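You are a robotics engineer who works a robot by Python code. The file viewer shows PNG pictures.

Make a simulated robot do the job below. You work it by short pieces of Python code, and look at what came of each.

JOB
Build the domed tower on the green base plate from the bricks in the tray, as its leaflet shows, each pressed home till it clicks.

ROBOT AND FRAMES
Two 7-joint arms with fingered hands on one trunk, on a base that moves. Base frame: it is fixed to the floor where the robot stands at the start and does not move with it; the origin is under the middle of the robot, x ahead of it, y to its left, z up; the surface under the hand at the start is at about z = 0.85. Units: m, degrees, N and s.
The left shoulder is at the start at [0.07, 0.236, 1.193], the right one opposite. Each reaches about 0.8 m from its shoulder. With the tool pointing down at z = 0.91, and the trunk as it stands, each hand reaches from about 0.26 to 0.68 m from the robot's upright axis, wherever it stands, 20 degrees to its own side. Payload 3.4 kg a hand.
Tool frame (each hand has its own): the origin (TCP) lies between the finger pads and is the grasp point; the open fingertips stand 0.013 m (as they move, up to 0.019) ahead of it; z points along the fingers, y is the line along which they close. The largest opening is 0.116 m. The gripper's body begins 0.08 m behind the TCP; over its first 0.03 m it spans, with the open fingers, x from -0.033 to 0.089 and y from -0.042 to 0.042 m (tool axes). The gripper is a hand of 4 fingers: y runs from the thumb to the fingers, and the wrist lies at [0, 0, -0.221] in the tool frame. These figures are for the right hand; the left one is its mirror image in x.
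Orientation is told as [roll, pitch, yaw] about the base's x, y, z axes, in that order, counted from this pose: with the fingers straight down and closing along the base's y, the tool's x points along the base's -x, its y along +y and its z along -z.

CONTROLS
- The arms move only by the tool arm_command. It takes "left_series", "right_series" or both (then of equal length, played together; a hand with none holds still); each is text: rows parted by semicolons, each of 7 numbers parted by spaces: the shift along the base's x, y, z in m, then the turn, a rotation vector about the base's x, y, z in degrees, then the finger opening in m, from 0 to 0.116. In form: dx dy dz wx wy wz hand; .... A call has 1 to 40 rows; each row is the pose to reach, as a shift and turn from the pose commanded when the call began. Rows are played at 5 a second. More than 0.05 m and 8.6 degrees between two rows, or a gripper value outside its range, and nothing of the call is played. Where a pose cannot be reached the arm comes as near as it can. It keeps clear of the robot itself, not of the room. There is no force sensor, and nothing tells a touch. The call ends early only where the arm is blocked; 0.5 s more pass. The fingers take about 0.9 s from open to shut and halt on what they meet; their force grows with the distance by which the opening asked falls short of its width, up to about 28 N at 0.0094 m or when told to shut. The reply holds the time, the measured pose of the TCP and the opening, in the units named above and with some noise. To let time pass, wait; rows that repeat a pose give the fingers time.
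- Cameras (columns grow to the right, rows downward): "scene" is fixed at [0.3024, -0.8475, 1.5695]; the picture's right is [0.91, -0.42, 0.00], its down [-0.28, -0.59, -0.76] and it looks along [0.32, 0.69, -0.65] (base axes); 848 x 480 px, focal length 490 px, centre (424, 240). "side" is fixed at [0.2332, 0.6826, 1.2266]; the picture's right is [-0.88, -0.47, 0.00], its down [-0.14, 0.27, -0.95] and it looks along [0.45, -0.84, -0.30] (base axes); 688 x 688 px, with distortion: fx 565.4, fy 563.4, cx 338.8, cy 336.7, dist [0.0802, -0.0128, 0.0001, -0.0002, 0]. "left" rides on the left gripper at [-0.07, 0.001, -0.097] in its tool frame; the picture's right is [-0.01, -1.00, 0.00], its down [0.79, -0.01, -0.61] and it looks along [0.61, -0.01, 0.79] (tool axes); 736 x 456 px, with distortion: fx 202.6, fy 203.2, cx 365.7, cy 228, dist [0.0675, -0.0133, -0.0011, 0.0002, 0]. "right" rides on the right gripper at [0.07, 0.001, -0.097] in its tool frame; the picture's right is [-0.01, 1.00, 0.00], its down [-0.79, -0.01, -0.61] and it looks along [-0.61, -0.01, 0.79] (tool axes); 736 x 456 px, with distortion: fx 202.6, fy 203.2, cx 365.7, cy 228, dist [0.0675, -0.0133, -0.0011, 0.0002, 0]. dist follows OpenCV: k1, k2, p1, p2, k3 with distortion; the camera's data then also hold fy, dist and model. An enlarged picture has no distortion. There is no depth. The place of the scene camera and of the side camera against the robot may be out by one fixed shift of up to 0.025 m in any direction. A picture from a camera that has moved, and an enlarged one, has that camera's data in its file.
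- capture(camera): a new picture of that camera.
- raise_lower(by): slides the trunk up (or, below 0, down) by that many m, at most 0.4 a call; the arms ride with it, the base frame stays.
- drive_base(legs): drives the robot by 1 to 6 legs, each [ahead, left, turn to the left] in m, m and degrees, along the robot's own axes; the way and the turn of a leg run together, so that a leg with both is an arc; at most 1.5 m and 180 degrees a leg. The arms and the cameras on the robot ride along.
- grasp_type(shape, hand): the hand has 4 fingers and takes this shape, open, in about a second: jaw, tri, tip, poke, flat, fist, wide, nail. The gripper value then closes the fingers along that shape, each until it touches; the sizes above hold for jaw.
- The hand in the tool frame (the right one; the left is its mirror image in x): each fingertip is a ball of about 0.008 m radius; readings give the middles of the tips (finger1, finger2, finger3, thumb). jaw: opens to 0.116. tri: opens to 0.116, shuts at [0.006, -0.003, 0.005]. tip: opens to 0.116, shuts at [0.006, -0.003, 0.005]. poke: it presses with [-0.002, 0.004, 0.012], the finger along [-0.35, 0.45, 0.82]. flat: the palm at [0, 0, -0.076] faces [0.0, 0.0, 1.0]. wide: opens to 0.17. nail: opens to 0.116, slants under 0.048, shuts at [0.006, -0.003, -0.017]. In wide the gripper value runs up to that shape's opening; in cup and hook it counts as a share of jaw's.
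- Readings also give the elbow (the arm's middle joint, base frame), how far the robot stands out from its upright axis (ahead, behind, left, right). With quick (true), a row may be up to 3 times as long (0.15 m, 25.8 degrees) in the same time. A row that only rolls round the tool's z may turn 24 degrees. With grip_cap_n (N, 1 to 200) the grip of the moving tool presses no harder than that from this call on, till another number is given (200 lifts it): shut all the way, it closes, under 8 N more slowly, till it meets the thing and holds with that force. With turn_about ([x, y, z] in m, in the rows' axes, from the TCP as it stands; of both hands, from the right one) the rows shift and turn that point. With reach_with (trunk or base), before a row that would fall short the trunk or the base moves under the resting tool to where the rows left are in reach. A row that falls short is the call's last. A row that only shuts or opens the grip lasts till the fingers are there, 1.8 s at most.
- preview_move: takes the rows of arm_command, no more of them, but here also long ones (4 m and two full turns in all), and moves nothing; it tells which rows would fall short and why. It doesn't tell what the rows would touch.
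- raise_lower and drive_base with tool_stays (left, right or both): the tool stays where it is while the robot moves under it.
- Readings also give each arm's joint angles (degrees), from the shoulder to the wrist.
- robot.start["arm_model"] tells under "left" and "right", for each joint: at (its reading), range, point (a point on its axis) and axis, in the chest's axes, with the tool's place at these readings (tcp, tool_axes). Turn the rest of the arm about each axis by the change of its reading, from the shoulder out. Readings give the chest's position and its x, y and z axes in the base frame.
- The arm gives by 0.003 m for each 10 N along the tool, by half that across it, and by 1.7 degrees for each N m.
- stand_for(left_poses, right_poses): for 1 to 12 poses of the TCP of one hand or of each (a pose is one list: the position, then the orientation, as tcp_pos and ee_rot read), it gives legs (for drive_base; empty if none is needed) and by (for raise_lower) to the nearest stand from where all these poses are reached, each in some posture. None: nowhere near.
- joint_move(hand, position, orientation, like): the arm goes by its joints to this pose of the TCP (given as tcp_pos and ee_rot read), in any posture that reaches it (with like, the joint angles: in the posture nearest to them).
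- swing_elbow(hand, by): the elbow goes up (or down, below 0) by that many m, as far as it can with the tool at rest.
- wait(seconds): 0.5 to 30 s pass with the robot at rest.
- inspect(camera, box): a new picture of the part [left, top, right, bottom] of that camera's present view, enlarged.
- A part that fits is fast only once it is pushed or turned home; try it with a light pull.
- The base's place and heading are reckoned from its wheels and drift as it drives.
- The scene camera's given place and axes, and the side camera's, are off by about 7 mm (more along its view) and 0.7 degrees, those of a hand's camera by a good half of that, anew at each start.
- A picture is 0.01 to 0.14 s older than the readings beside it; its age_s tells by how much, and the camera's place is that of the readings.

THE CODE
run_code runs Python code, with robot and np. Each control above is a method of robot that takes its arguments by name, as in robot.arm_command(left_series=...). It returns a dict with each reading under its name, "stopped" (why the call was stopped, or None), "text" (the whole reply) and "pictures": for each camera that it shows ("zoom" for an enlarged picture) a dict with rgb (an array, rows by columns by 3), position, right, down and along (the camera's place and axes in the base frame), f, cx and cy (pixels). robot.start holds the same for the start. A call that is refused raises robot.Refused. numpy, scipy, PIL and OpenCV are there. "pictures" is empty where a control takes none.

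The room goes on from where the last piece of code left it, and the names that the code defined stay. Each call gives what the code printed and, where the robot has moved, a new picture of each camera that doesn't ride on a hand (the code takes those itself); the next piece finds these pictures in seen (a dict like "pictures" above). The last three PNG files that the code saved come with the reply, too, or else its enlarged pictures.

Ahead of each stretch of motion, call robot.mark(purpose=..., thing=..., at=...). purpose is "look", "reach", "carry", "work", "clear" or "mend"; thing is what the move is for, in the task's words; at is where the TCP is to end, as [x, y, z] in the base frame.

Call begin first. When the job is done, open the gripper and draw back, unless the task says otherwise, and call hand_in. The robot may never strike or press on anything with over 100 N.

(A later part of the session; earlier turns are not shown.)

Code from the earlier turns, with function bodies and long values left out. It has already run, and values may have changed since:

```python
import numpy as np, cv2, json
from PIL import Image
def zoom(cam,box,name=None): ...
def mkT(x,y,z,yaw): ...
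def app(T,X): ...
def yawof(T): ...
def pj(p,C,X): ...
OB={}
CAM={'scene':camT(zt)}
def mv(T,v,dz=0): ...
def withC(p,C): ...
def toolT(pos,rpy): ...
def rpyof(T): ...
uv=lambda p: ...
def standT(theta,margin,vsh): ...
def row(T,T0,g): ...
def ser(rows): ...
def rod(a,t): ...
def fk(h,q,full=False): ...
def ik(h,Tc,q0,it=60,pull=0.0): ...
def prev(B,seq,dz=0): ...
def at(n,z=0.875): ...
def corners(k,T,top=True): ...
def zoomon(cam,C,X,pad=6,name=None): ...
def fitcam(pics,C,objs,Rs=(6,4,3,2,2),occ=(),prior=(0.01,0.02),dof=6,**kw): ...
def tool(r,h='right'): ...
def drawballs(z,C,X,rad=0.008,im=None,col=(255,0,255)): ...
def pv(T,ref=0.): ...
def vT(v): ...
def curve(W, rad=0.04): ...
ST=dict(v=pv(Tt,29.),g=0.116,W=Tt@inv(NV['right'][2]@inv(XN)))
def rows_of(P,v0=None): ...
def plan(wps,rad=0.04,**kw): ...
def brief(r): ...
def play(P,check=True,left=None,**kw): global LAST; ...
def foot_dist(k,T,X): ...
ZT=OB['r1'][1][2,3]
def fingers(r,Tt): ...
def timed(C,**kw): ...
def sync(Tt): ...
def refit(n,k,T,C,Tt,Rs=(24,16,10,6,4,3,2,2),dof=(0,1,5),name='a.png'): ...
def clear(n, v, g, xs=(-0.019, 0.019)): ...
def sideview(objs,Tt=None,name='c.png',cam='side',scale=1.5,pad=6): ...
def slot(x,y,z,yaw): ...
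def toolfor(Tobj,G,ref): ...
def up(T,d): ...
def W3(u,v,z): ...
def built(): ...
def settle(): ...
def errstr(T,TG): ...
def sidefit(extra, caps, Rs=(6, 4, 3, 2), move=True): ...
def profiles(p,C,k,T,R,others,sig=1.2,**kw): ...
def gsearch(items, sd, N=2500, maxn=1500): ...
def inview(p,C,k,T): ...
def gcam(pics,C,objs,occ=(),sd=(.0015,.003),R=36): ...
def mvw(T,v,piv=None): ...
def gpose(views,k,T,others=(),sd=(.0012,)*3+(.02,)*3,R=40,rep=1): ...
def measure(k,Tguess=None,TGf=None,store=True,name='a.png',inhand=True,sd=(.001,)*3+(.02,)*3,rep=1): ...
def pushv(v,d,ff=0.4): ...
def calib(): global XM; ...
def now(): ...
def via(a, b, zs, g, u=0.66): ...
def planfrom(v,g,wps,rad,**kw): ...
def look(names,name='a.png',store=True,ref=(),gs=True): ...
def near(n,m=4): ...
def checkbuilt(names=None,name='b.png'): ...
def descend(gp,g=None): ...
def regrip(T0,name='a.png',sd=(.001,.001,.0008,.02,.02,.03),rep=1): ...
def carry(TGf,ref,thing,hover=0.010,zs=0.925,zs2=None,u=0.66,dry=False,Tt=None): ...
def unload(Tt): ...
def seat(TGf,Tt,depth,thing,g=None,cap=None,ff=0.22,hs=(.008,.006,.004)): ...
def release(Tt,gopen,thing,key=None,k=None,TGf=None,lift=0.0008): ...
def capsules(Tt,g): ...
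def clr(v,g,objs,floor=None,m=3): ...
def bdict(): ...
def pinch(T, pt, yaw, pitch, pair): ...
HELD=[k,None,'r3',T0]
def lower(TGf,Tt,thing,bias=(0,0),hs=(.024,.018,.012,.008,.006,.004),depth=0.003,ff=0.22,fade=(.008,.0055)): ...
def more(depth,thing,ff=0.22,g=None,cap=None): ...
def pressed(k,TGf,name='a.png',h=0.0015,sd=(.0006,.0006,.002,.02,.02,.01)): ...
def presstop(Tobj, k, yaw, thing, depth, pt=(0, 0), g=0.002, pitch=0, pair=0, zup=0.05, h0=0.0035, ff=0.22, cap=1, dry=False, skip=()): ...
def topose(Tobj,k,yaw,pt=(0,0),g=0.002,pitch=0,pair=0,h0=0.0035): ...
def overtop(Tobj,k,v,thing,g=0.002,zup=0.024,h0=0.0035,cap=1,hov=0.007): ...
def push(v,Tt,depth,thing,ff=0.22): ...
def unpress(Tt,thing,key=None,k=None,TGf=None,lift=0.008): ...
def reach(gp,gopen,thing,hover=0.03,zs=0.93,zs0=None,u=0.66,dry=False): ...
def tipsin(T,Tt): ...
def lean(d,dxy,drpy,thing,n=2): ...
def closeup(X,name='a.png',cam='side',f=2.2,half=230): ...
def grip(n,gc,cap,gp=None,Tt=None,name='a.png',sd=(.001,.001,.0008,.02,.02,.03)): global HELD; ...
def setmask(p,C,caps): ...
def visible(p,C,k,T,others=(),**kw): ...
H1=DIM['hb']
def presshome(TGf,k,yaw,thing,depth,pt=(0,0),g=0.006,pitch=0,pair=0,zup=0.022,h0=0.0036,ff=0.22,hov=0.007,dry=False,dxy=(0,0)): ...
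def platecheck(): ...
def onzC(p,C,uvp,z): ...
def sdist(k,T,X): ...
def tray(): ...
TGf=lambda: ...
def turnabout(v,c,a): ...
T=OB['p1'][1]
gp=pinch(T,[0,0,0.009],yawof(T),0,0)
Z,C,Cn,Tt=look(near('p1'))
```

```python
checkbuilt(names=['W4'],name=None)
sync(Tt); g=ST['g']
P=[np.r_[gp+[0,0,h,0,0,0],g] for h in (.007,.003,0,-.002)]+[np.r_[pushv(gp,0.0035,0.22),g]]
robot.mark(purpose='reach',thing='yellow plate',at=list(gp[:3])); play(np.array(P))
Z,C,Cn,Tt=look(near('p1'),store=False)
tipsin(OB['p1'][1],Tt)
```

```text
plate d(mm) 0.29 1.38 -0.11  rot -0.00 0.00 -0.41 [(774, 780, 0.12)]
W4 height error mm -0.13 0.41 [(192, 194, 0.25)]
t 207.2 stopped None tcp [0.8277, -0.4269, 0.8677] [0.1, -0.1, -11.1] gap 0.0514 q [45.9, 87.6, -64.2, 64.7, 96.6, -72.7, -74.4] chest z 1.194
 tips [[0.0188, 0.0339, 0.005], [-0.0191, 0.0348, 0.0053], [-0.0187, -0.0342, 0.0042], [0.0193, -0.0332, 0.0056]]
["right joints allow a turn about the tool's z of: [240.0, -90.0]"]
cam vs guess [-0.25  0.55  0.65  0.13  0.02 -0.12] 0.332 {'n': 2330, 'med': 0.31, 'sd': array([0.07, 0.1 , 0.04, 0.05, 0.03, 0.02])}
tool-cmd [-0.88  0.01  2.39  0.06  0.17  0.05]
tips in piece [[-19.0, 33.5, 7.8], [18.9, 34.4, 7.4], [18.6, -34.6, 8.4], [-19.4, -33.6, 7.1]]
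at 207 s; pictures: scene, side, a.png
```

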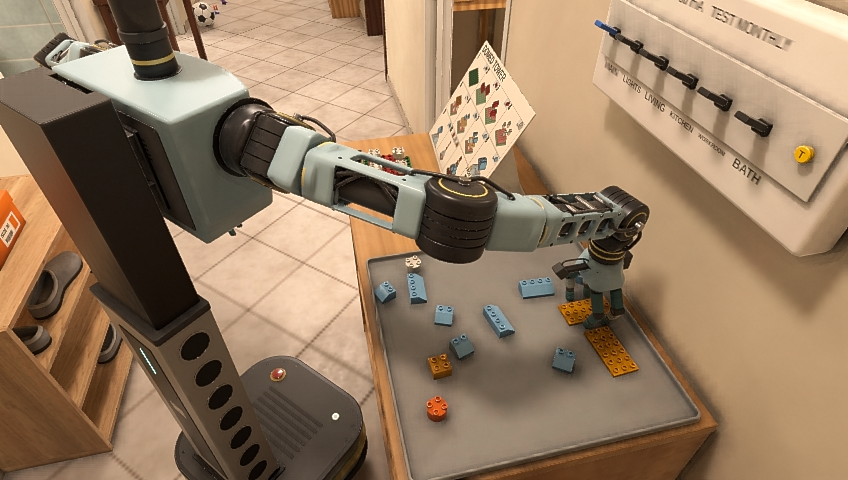

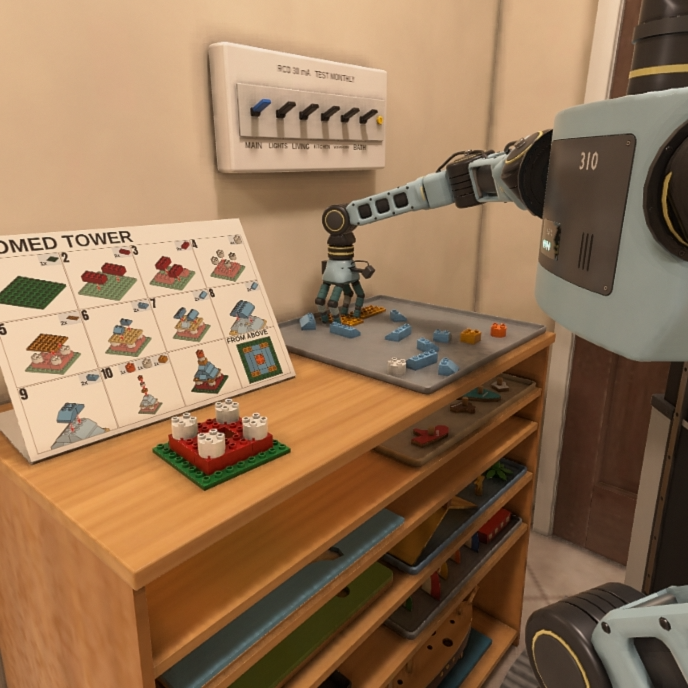

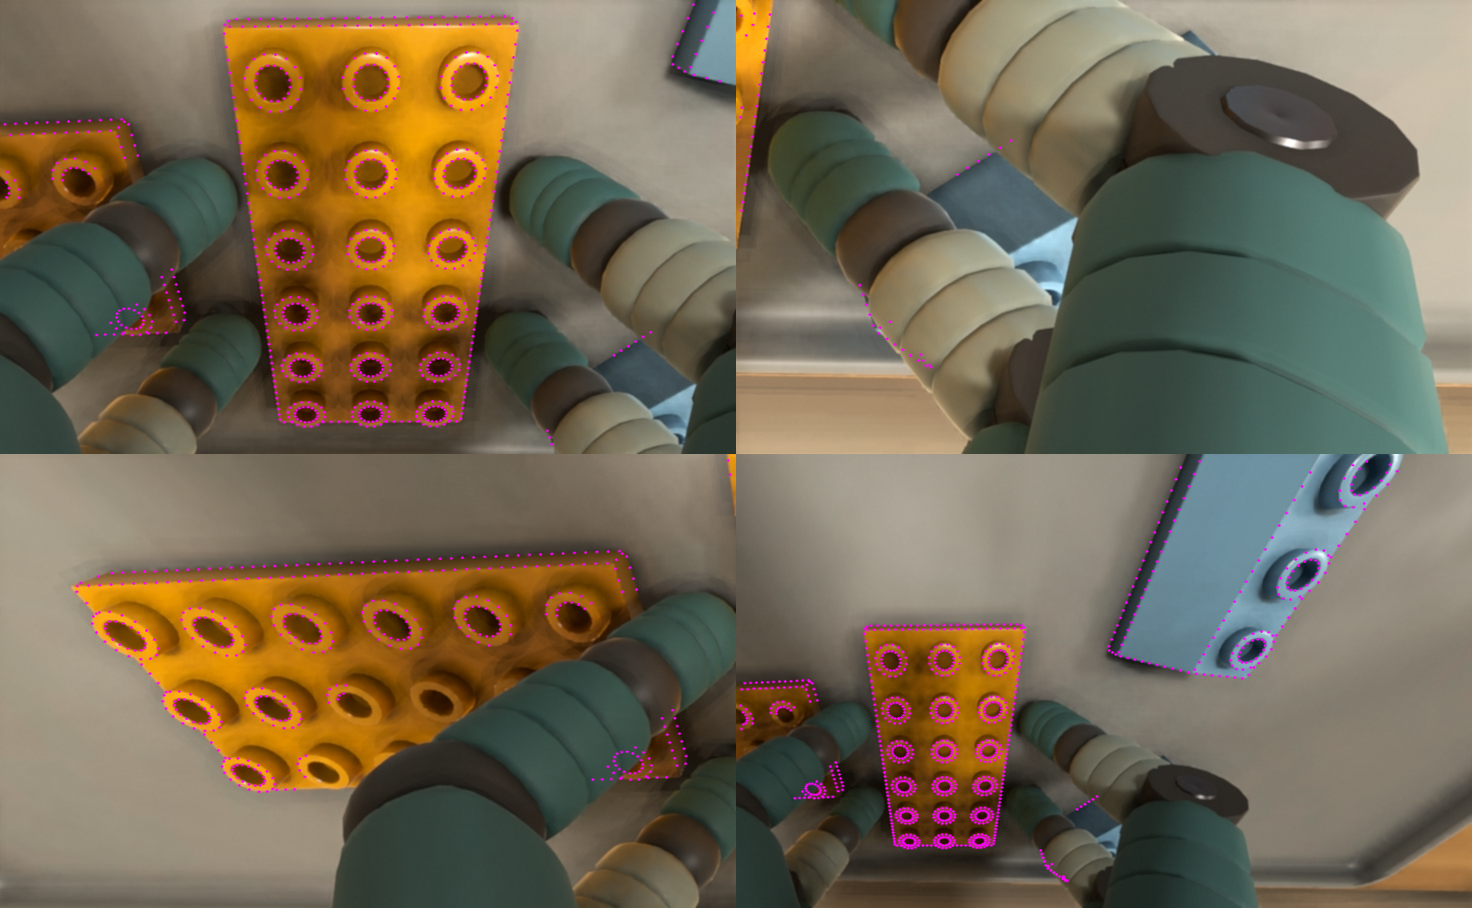

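```python
T,Tt=grip('p1',0.040,4)
```

```text
t 208.0 stopped None tcp [0.8289, -0.426, 0.8698] [0.0, -0.2, -11.1] gap 0.0431 q [45.9, 87.5, -64.2, 64.5, 96.5, -72.7, -74.4] chest z 1.1939
 tips [[0.0189, 0.0311, 0.0045], [-0.0189, 0.0294, 0.0049], [-0.0189, -0.0291, 0.0047], [0.019, -0.0277, 0.0036]]
["right joints allow a turn about the tool's z of: [240.0, -90.0]"]
moved d(mm) 0.96 0.83 -0.30  rot -0.11 -0.22 -0.75 0.363 [(839, 839, 0.28)]
in hand [-0.0004 0.0017 0.0127 | 179.94 0.14 -179.14] tool-cmd [-0.18 -0.69  2.06 -0.07 -0.07  0.11]
[[-19.7, 29.1, 8.2], [18.1, 27.9, 7.8], [19.0, -30.6, 7.9], [-18.9, -29.7, 9.1]]
at 208 s; pictures: scene, side, a.png
```

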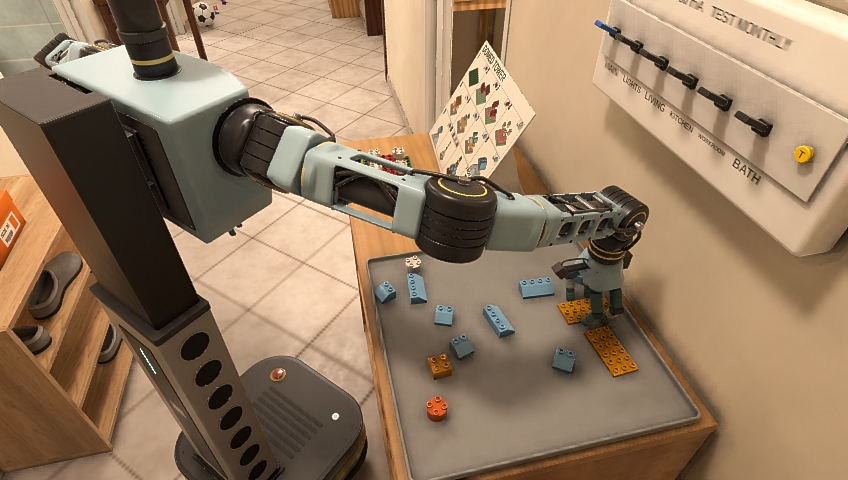

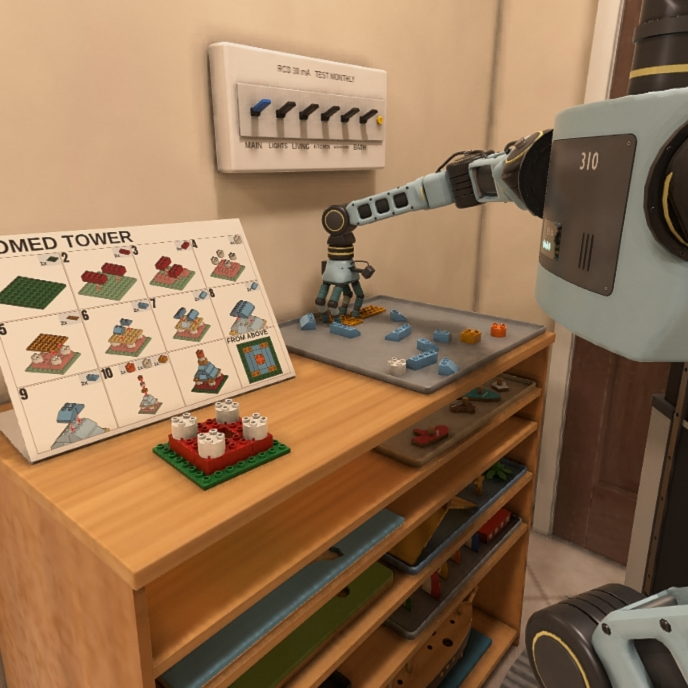

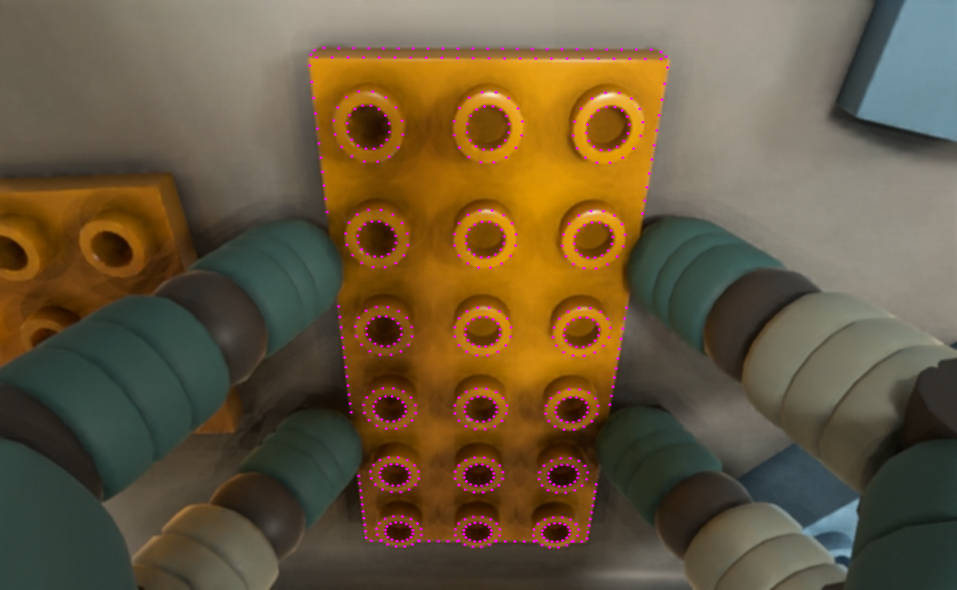

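```python
v0=ST['v'].copy(); vm=pv(Tt,v0[5]); vm[3:]=v0[3:]; g=ST['g']
robot.mark(purpose='carry',thing='yellow plate',at=list(slot(24,0,2*H1+0.013,90)[:3,3]))
play(np.array([np.r_[vm+[0,0,h,0,0,0],g] for h in (0,.003,.007,.010)]),check=False)
G0=HELD[1].copy(); T,Tt=regrip(now()@G0,sd=(.0006,.0006,.003,.02,.02,.01))
```

```text
t 209.5 stopped None tcp [0.8277, -0.4277, 0.8803] [-0.1, 0.0, -11.1] gap 0.0391 q [46.6, 88.3, -63.4, 65.4, 96.0, -74.2, -74.1] chest z 1.1946
 tips [[0.0185, 0.0277, 0.0047], [-0.0188, 0.0276, 0.0044], [-0.0191, -0.027, 0.0048], [0.0189, -0.0279, 0.0053]]
["right joints allow a turn about the tool's z of: [240.0, -90.0]"]
moved d(mm) 0.52 -1.26 -9.94  rot 0.19 -0.05 1.32 0.175 [(823, 827, 0.3)]
in hand [-0.0007 0.0004 0.0226 | -179.88 0.22 179.54] tool-cmd [ 1.08 -0.88  0.43 -0.11 -0.01  0.09]
[[-18.9, 27.5, 17.9], [18.4, 27.1, 18.1], [18.2, -27.5, 17.8], [-19.8, -28.1, 17.4]]
at 209 s; pictures: scene, side, a.png
```

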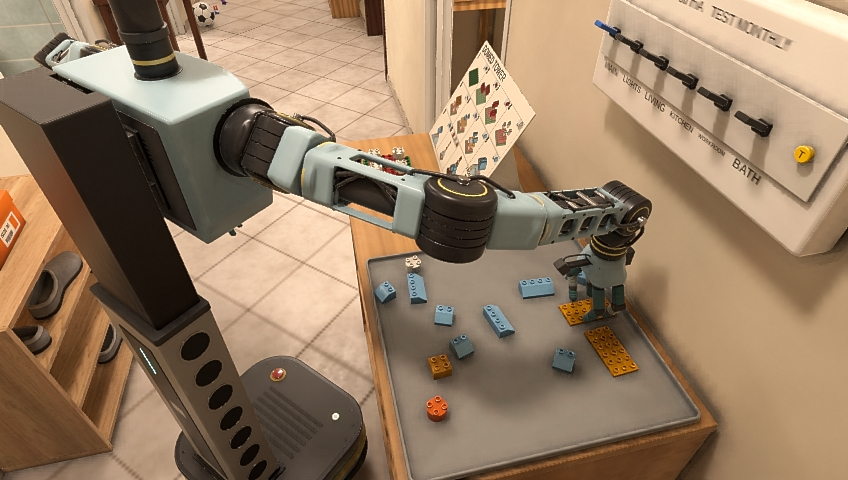

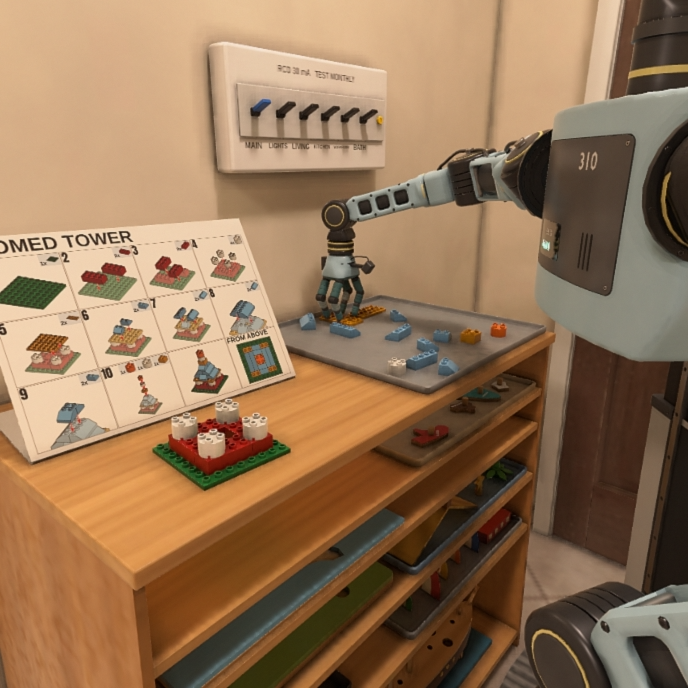

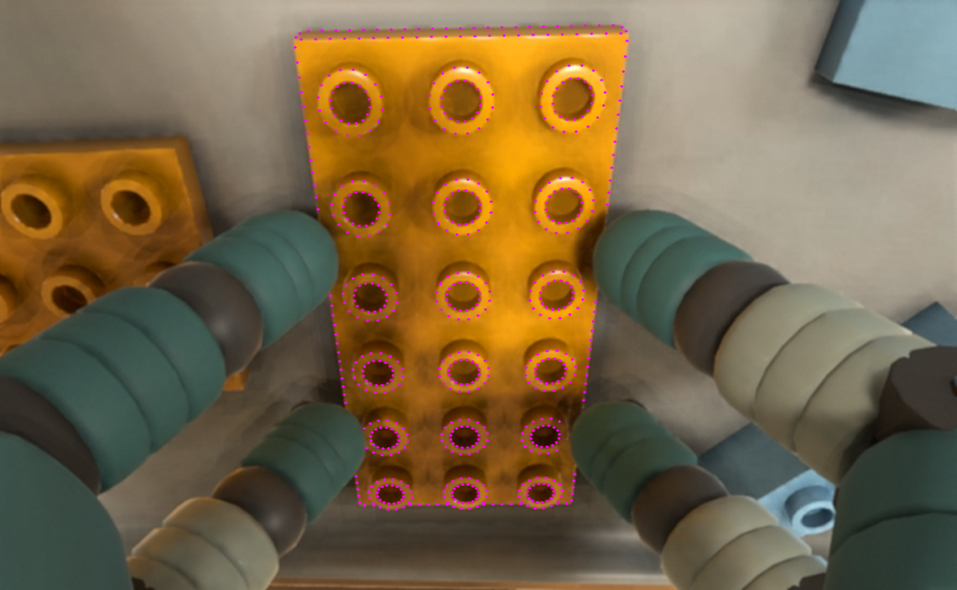

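```python
OB['p1']=['p36',mkT(T[0,3],T[1,3],ZT,yawof(T))]; print(uv(T[:3,3]),yawof(T))
T2=OB['p2'][1]; gp=pinch(T2,[0,0,0.009],yawof(T2),0,0); v0=ST['v'].copy()
P=plan([np.r_[v0[:2],0.895,v0[3:],0.05],np.r_[gp[:2],0.902,gp[3:],0.08]],rad=0.01,ramp=(2,2))
print(len(P),min(clr(p[:6],p[6],tray())[0] for p in P),clr(P[-1,:6],0.116,tray()))
robot.mark(purpose='mend',thing='yellow plate',at=list(gp[:3])); play(P,grip_cap_n=5)
LAST=robot.grasp_type(shape='nail',hand='right'); brief(LAST); ST['g']=0.116
play([np.r_[ST['v']-[0,0,.003,0,0,0],0.08],np.r_[ST['v']-[0,0,.008,0,0,0],0.054]],check=False)
f=settle(); Image.fromarray(cv2.resize(f['rgb'],None,fx=2,fy=2,interpolation=cv2.INTER_CUBIC)).save('a.png')
Tt=now(); z=zoomon('scene',CAM['scene'],app(Tt,[[0,.07,0],[0,-.07,0],[0,0,-.06],[0,0,.03]]),name='b.png')
z=zoomon('side',CAM['side'],app(Tt,[[0,.07,0],[0,-.07,0],[0,0,-.06],[0,0,.03]]),name='c.png')
```

```text
[ 0.8988 -0.2337] -10.554158249528731
14 (15.4, 'p1') [(15.9, 's4'), (22.2, 'rim'), (47.3, 'p2')]
t 212.9 stopped None tcp [0.8058, -0.5166, 0.9017] [-0.3, 0.0, -99.1] gap 0.0802 q [42.9, 93.1, -62.9, 54.4, 103.7, -75.4, -2.0] chest z 1.1946
 tips [[0.0195, 0.0484, 0.0056], [-0.019, 0.0485, 0.0053], [-0.0193, -0.0479, 0.005], [0.0195, -0.0474, 0.0047]]
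["right joints allow a turn about the tool's z of: [170.0, -170.0]"]
t 213.8 stopped None tcp [0.8056, -0.5162, 0.9015] [-0.3, -0.1, -99.0] gap 0.115 q [42.9, 93.2, -62.9, 54.7, 103.7, -75.3, -1.9] chest z 1.1946
 tips [[0.0191, 0.0658, 0.0049], [-0.0187, 0.0649, 0.005], [-0.0191, -0.0656, 0.0042], [0.0191, -0.0665, 0.0054]]
t 214.9 stopped None tcp [0.8046, -0.5166, 0.8944] [-0.3, -0.1, -99.0] gap 0.0612 q [42.4, 92.4, -63.5, 53.9, 104.1, -74.3, -2.3] chest z 1.1946
 tips [[0.0191, 0.0376, -0.0033], [-0.0192, 0.0378, -0.0036], [-0.0188, -0.0371, -0.0047], [0.0182, -0.0365, -0.0063]]
["right joints allow a turn about the tool's z of: [170.0, -170.0]"]
at 215 s; pictures: scene, side, a.png, b.png, c.png
```

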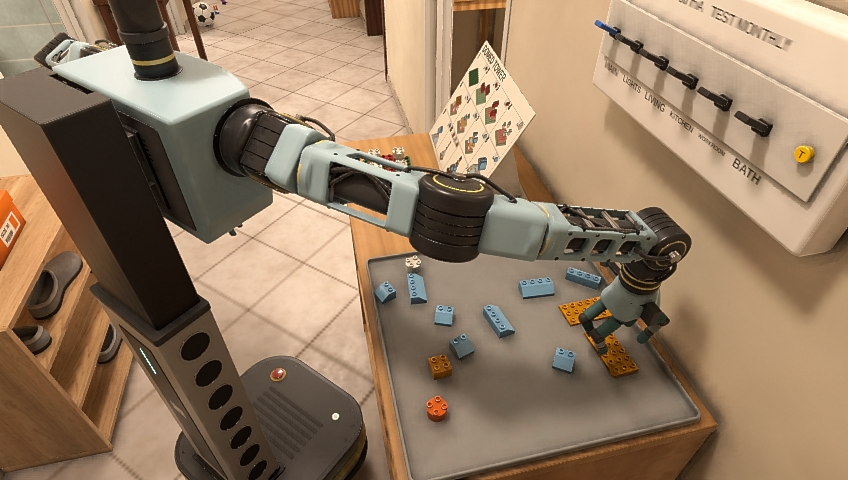

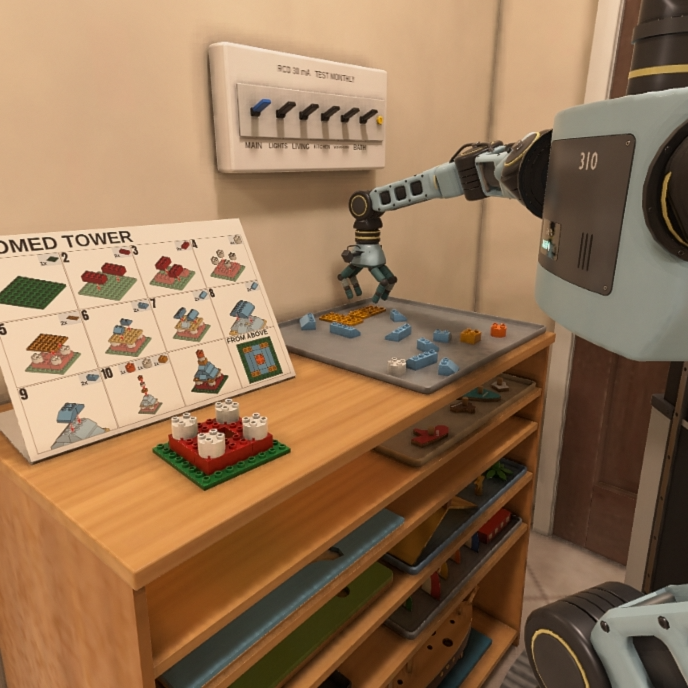

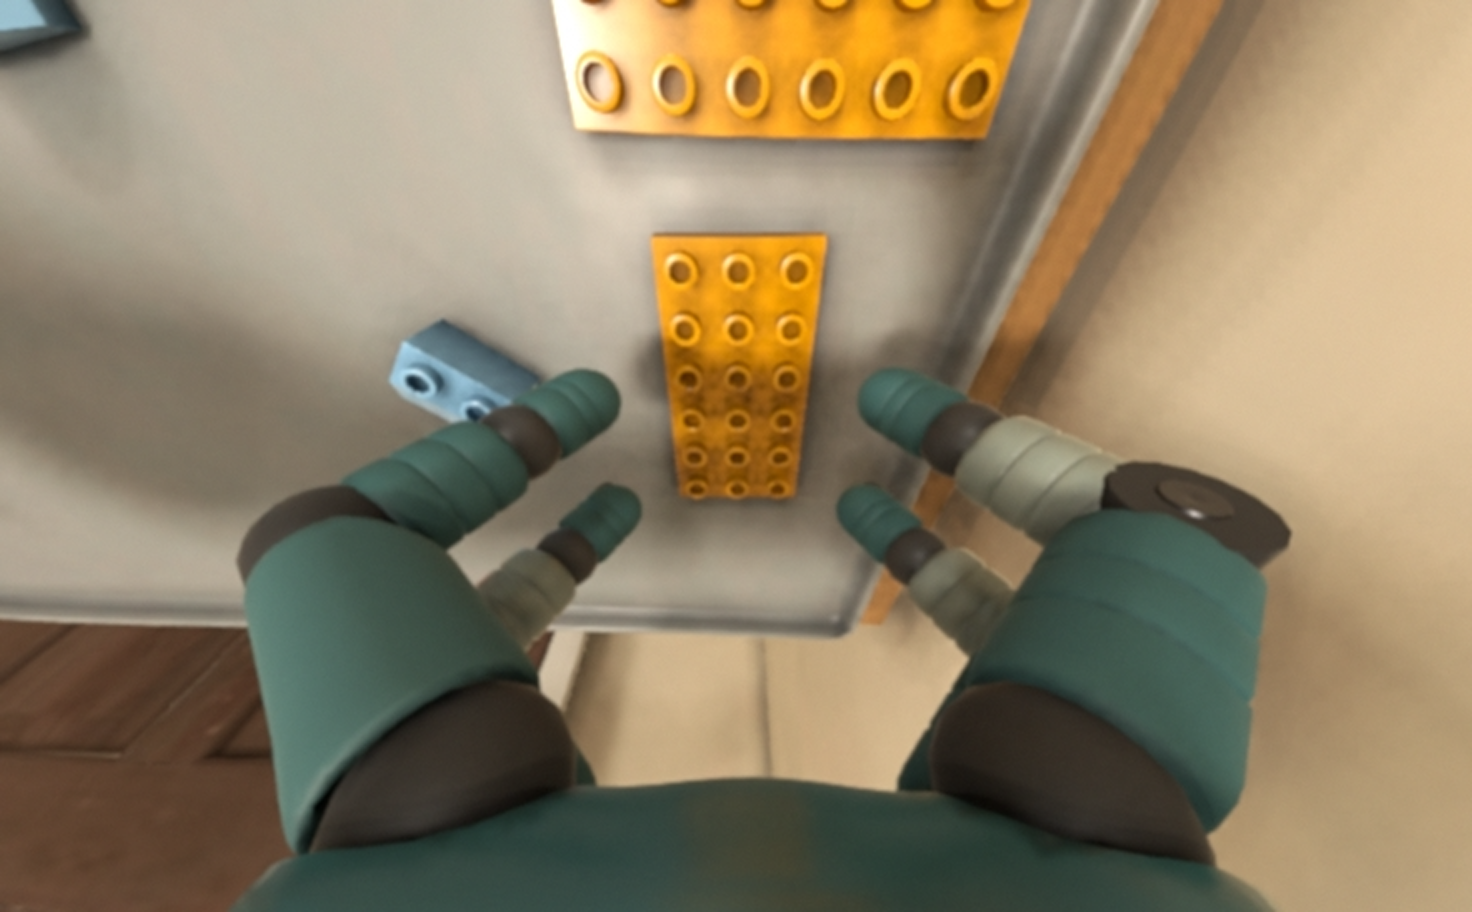

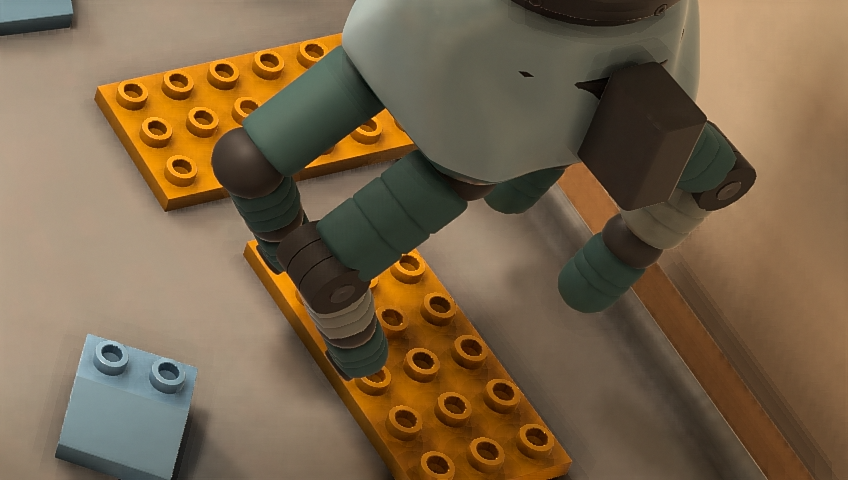

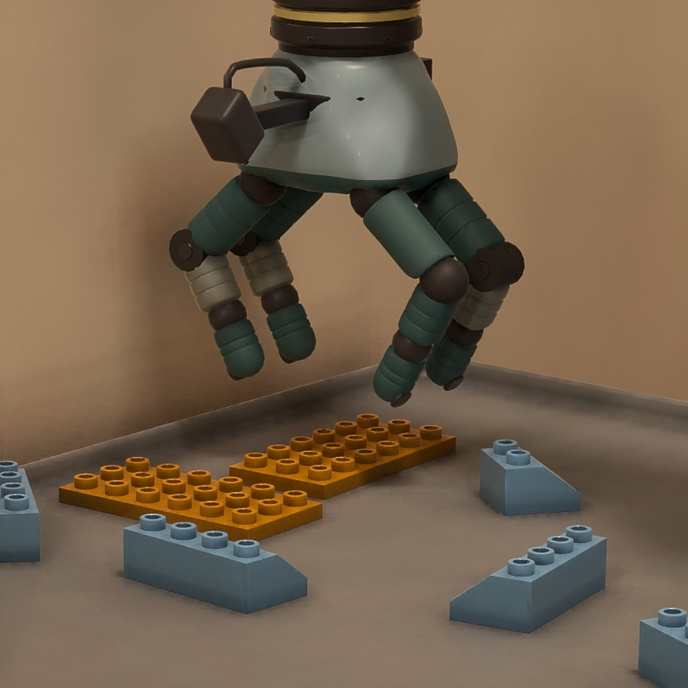

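```python
r=robot.capture(camera='right'); print([k for k in r if k!='pictures']); print(r['text'][:1500])
tp=app(Tt,LAST['right_fingertips'])
z=closeup(tp[[2,3]],'a.png',f=4,half=110)
z=closeup(tp[[0,1]],'b.png',f=4,half=110)
z=closeup(tp[[2,3]],'c.png',cam='scene',f=4,half=110)
```

```text
['stopped', 'text', 'taken']
taken
at 215 s; pictures: a.png, b.png, c.png
```

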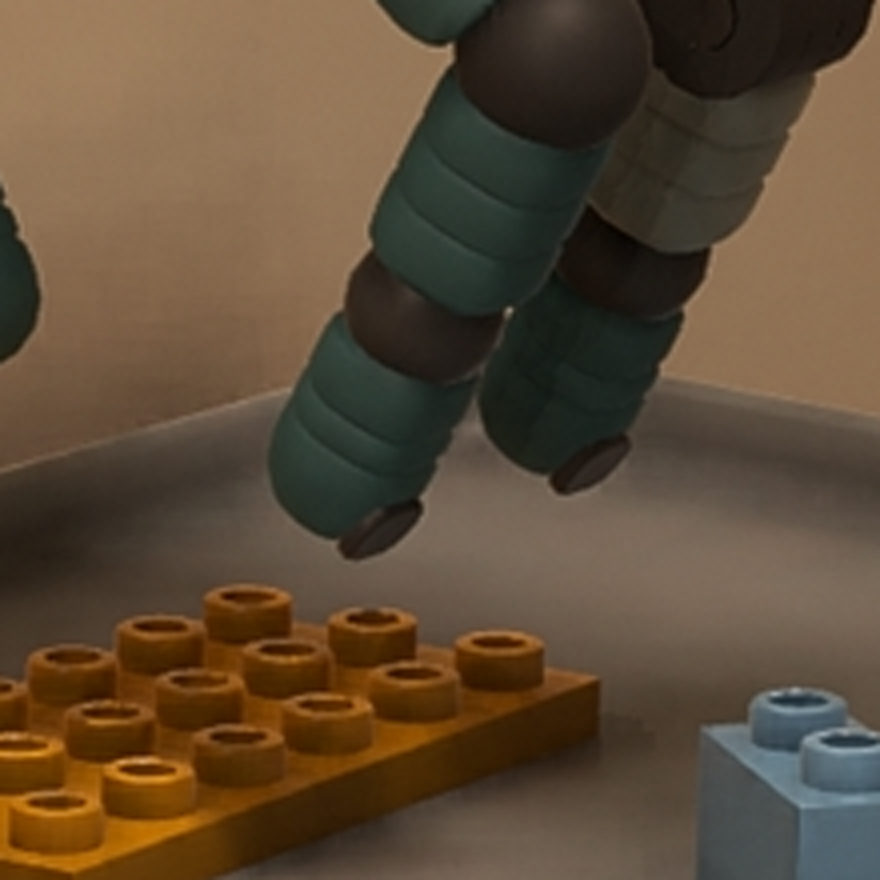

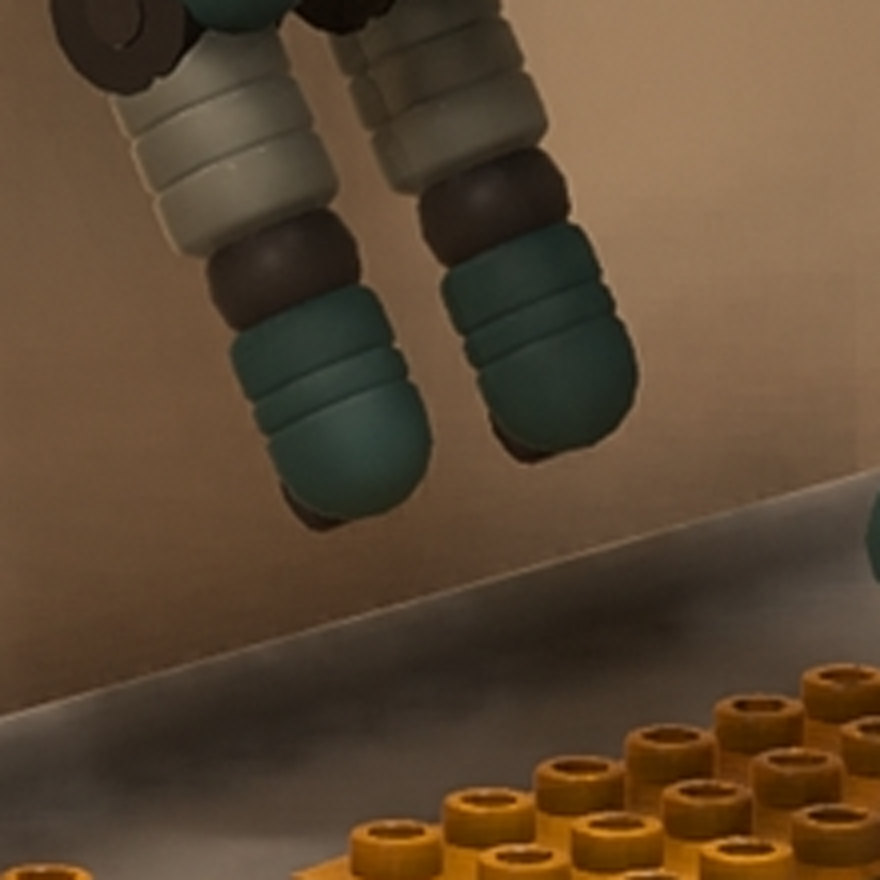

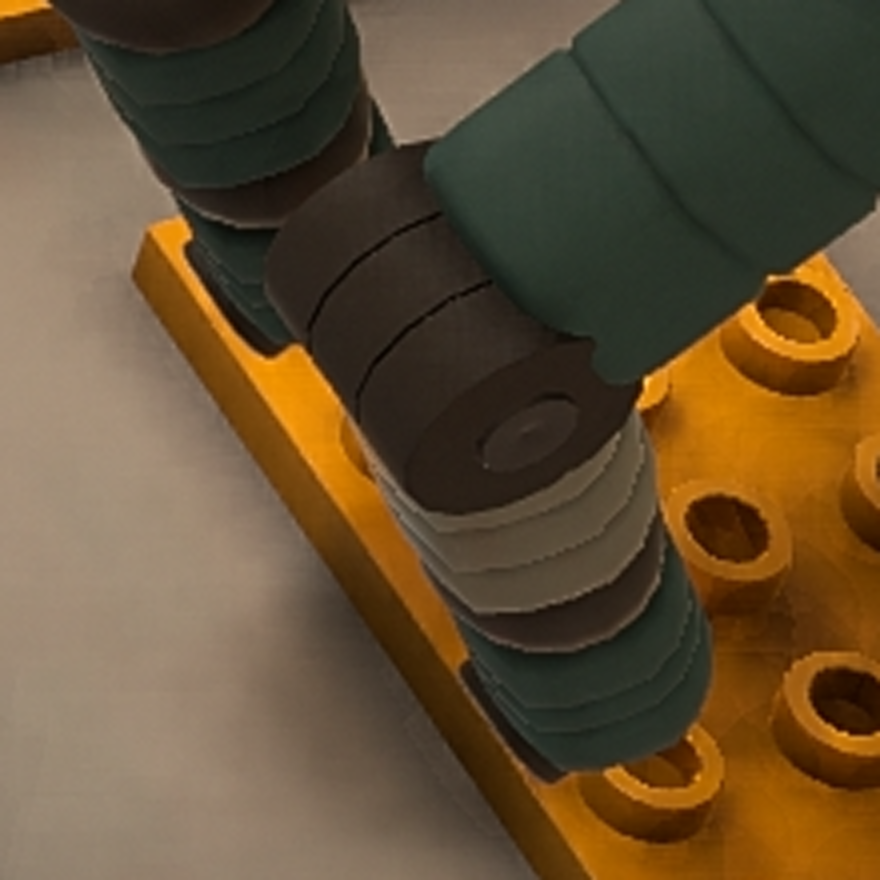

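```python
LAST=robot.wait(seconds=0.5); brief(LAST)
Z,C,Cn,Tt=look(['p2','p1','s4'],name=None)
tipsin(OB['p2'][1],Tt)
```

```text
t 215.5 stopped None tcp [0.8047, -0.5166, 0.8945] [-0.3, -0.1, -99.0] gap 0.0542 q [42.4, 92.4, -63.5, 54.0, 104.1, -74.3, -2.3] chest z 1.1946
 tips [[0.0199, 0.0334, -0.0086], [-0.0195, 0.0329, -0.0098], [-0.0194, -0.0331, -0.0089], [0.0188, -0.0328, -0.0099]]
cam vs guess [-0.69  1.25 -0.37  0.11 -0.03 -0.08] 0.366 {'n': 825, 'med': 0.29, 'sd': array([0.21, 0.27, 0.09, 0.11, 0.08, 0.04])}
tool-cmd [-0.03  1.26 -0.34 -0.23 -0.    0.31]
tips in piece [[-21.3, 33.1, 46.6], [18.1, 32.8, 47.8], [18.3, -33.2, 47.2], [-19.9, -33.1, 48.2]]
at 215 s; pictures: scene, side, 961_zoom.png, 962_zoom.png
```

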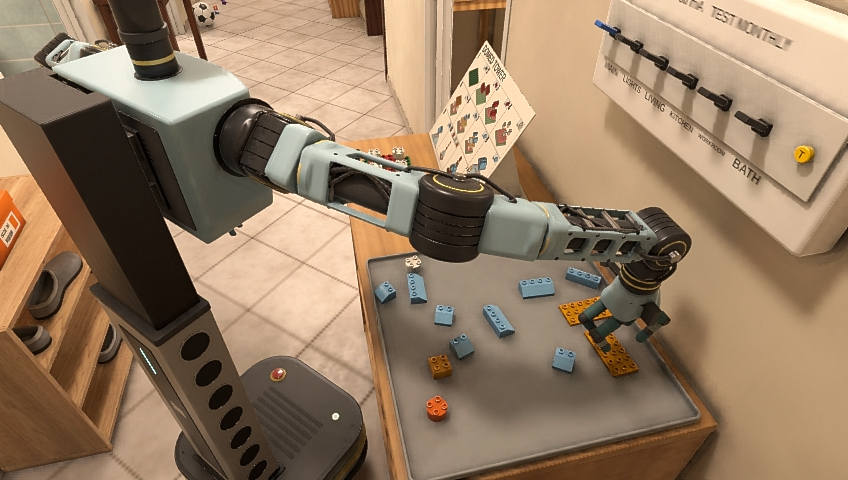

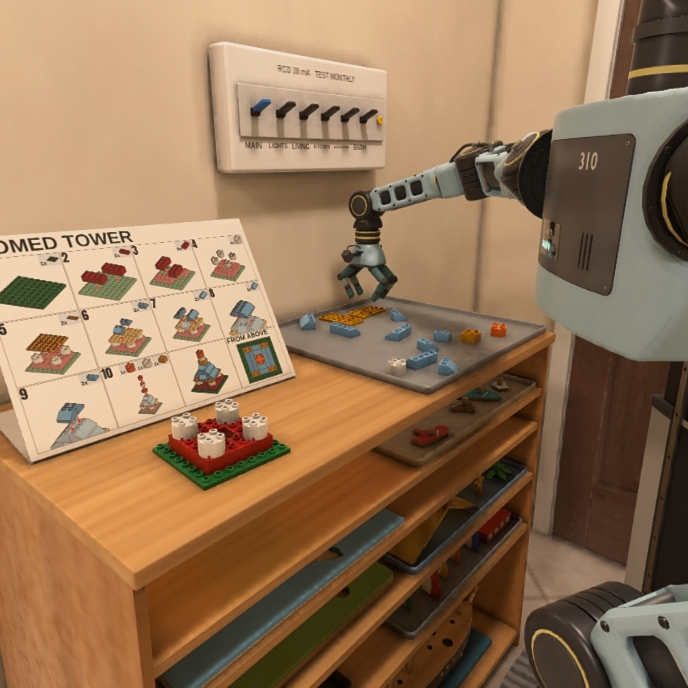

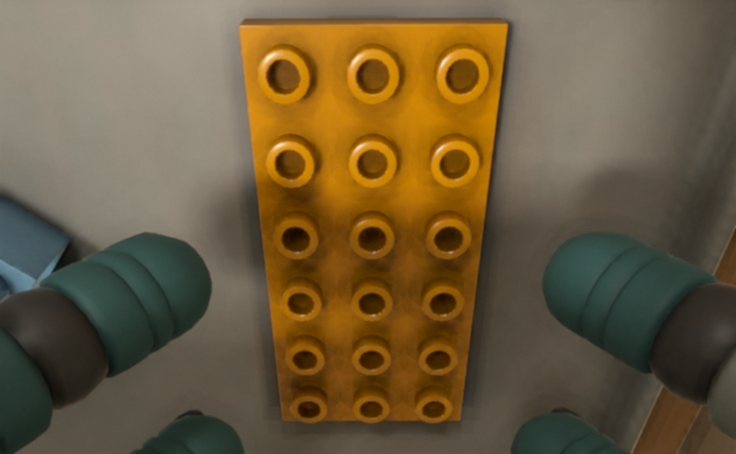

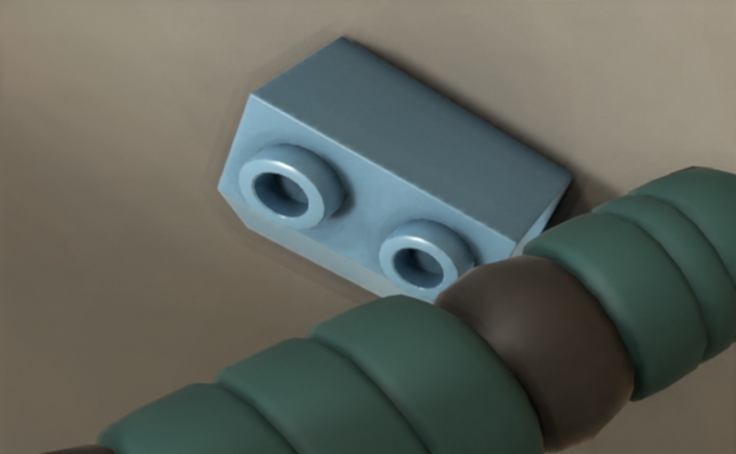

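```python
tp=app(Tt,LAST['right_fingertips'])
z=closeup(tp[[2,3]],'a.png',f=4,half=110)
z=closeup(tp[[0,1]],'b.png',f=4,half=110)
```

```text
at 215 s; pictures: a.png, b.png
```

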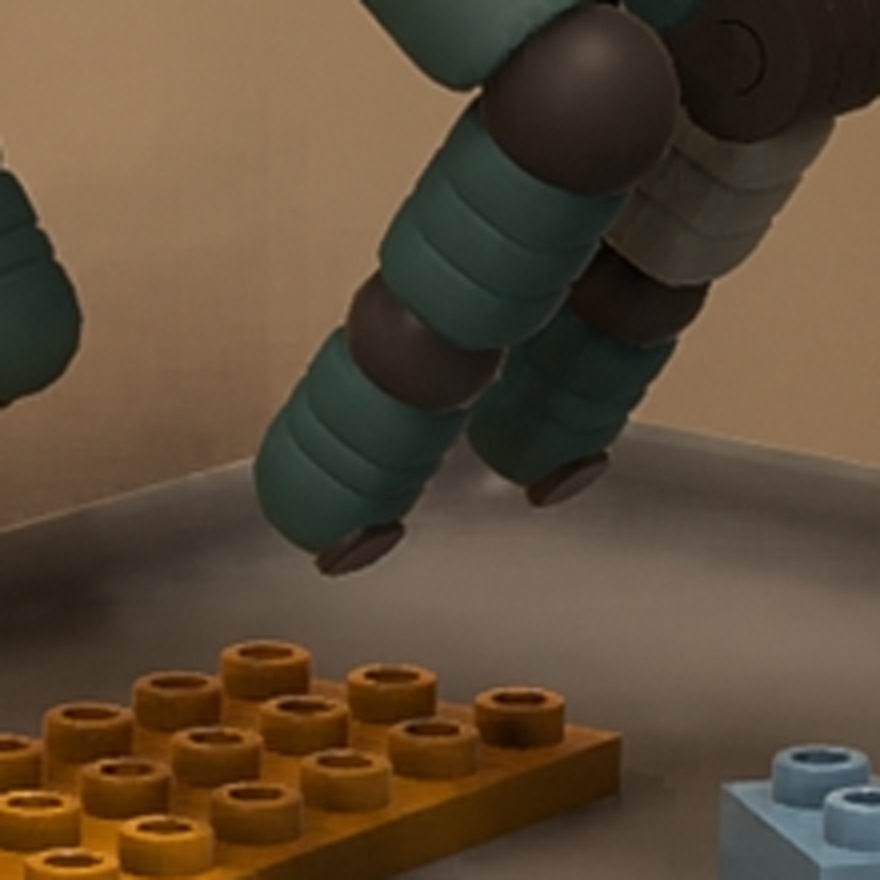

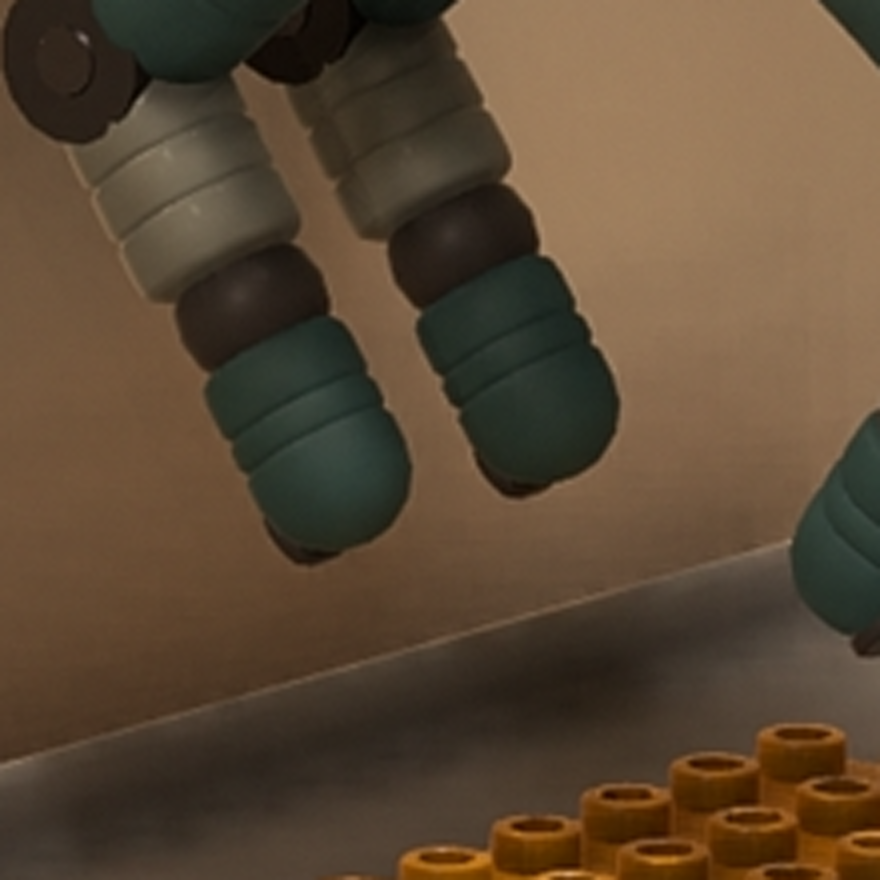

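```python
def drawlines(z,C,L,name,sc=1.6):
    im=cv2.resize(z['rgb'],None,fx=sc,fy=sc,interpolation=cv2.INTER_CUBIC)
    for X,col in L:
        for q in pj(z,C,X): cv2.circle(im,(int(q[0]*sc+sc/2),int(q[1]*sc+sc/2)),1,col,-1)
    Image.fromarray(im).save(name)
vs_=np.linspace(-0.40,-0.15,26)
L=[(np.array([W3(u,v,ZT+h) for v in vs_]),col) for u,h,col in [(0.953,0,(255,0,0)),(0.953,0.011,(0,255,0)),(0.961,0.011,(0,0,255))]]
X=np.array([W3(u,v,ZT) for u in (0.93,0.975) for v in (-0.29,-0.2)])
z=zoomon('right',C,X); drawlines(z,C,L,'a.png')
z=zoomon('scene',CAM['scene'],np.array([W3(u,v,ZT) for u in (0.93,0.975) for v in (-0.40,-0.33)])); drawlines(z,CAM['scene'],L,'b.png')
z=zoomon('side',CAM['side'],X); drawlines(z,CAM['side'],L,'c.png')
```

```text
Traceback (most recent call last):
  File "code114", line 10, in <module>
    z=zoomon('right',C,X); drawlines(z,C,L,'a.png')
                           ~~~~~~~~~^^^^^^^^^^^^^^^
  File "code114", line 3, in drawlines
    im=cv2.resize(z['rgb'],None,fx=sc,fy=sc,interpolation=cv2.INTER_CUBIC)
                  ~^^^^^^^
TypeError: 'NoneType' object is not subscriptable
at 215 s; pictures: none, as the robot has not moved
```

```python
z=zoom('right',[440,0,700,230]); drawlines(z,C,L,'a.png')
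z=zoomon('scene',CAM['scene'],np.array([W3(u,v,ZT) for u in (0.93,0.975) for v in (-0.40,-0.33)])); drawlines(z,CAM['scene'],L,'b.png')
z=zoomon('side',CAM['side'],X); drawlines(z,CAM['side'],L,'c.png')
```

```text
at 215 s; pictures: a.png, b.png, c.png
```

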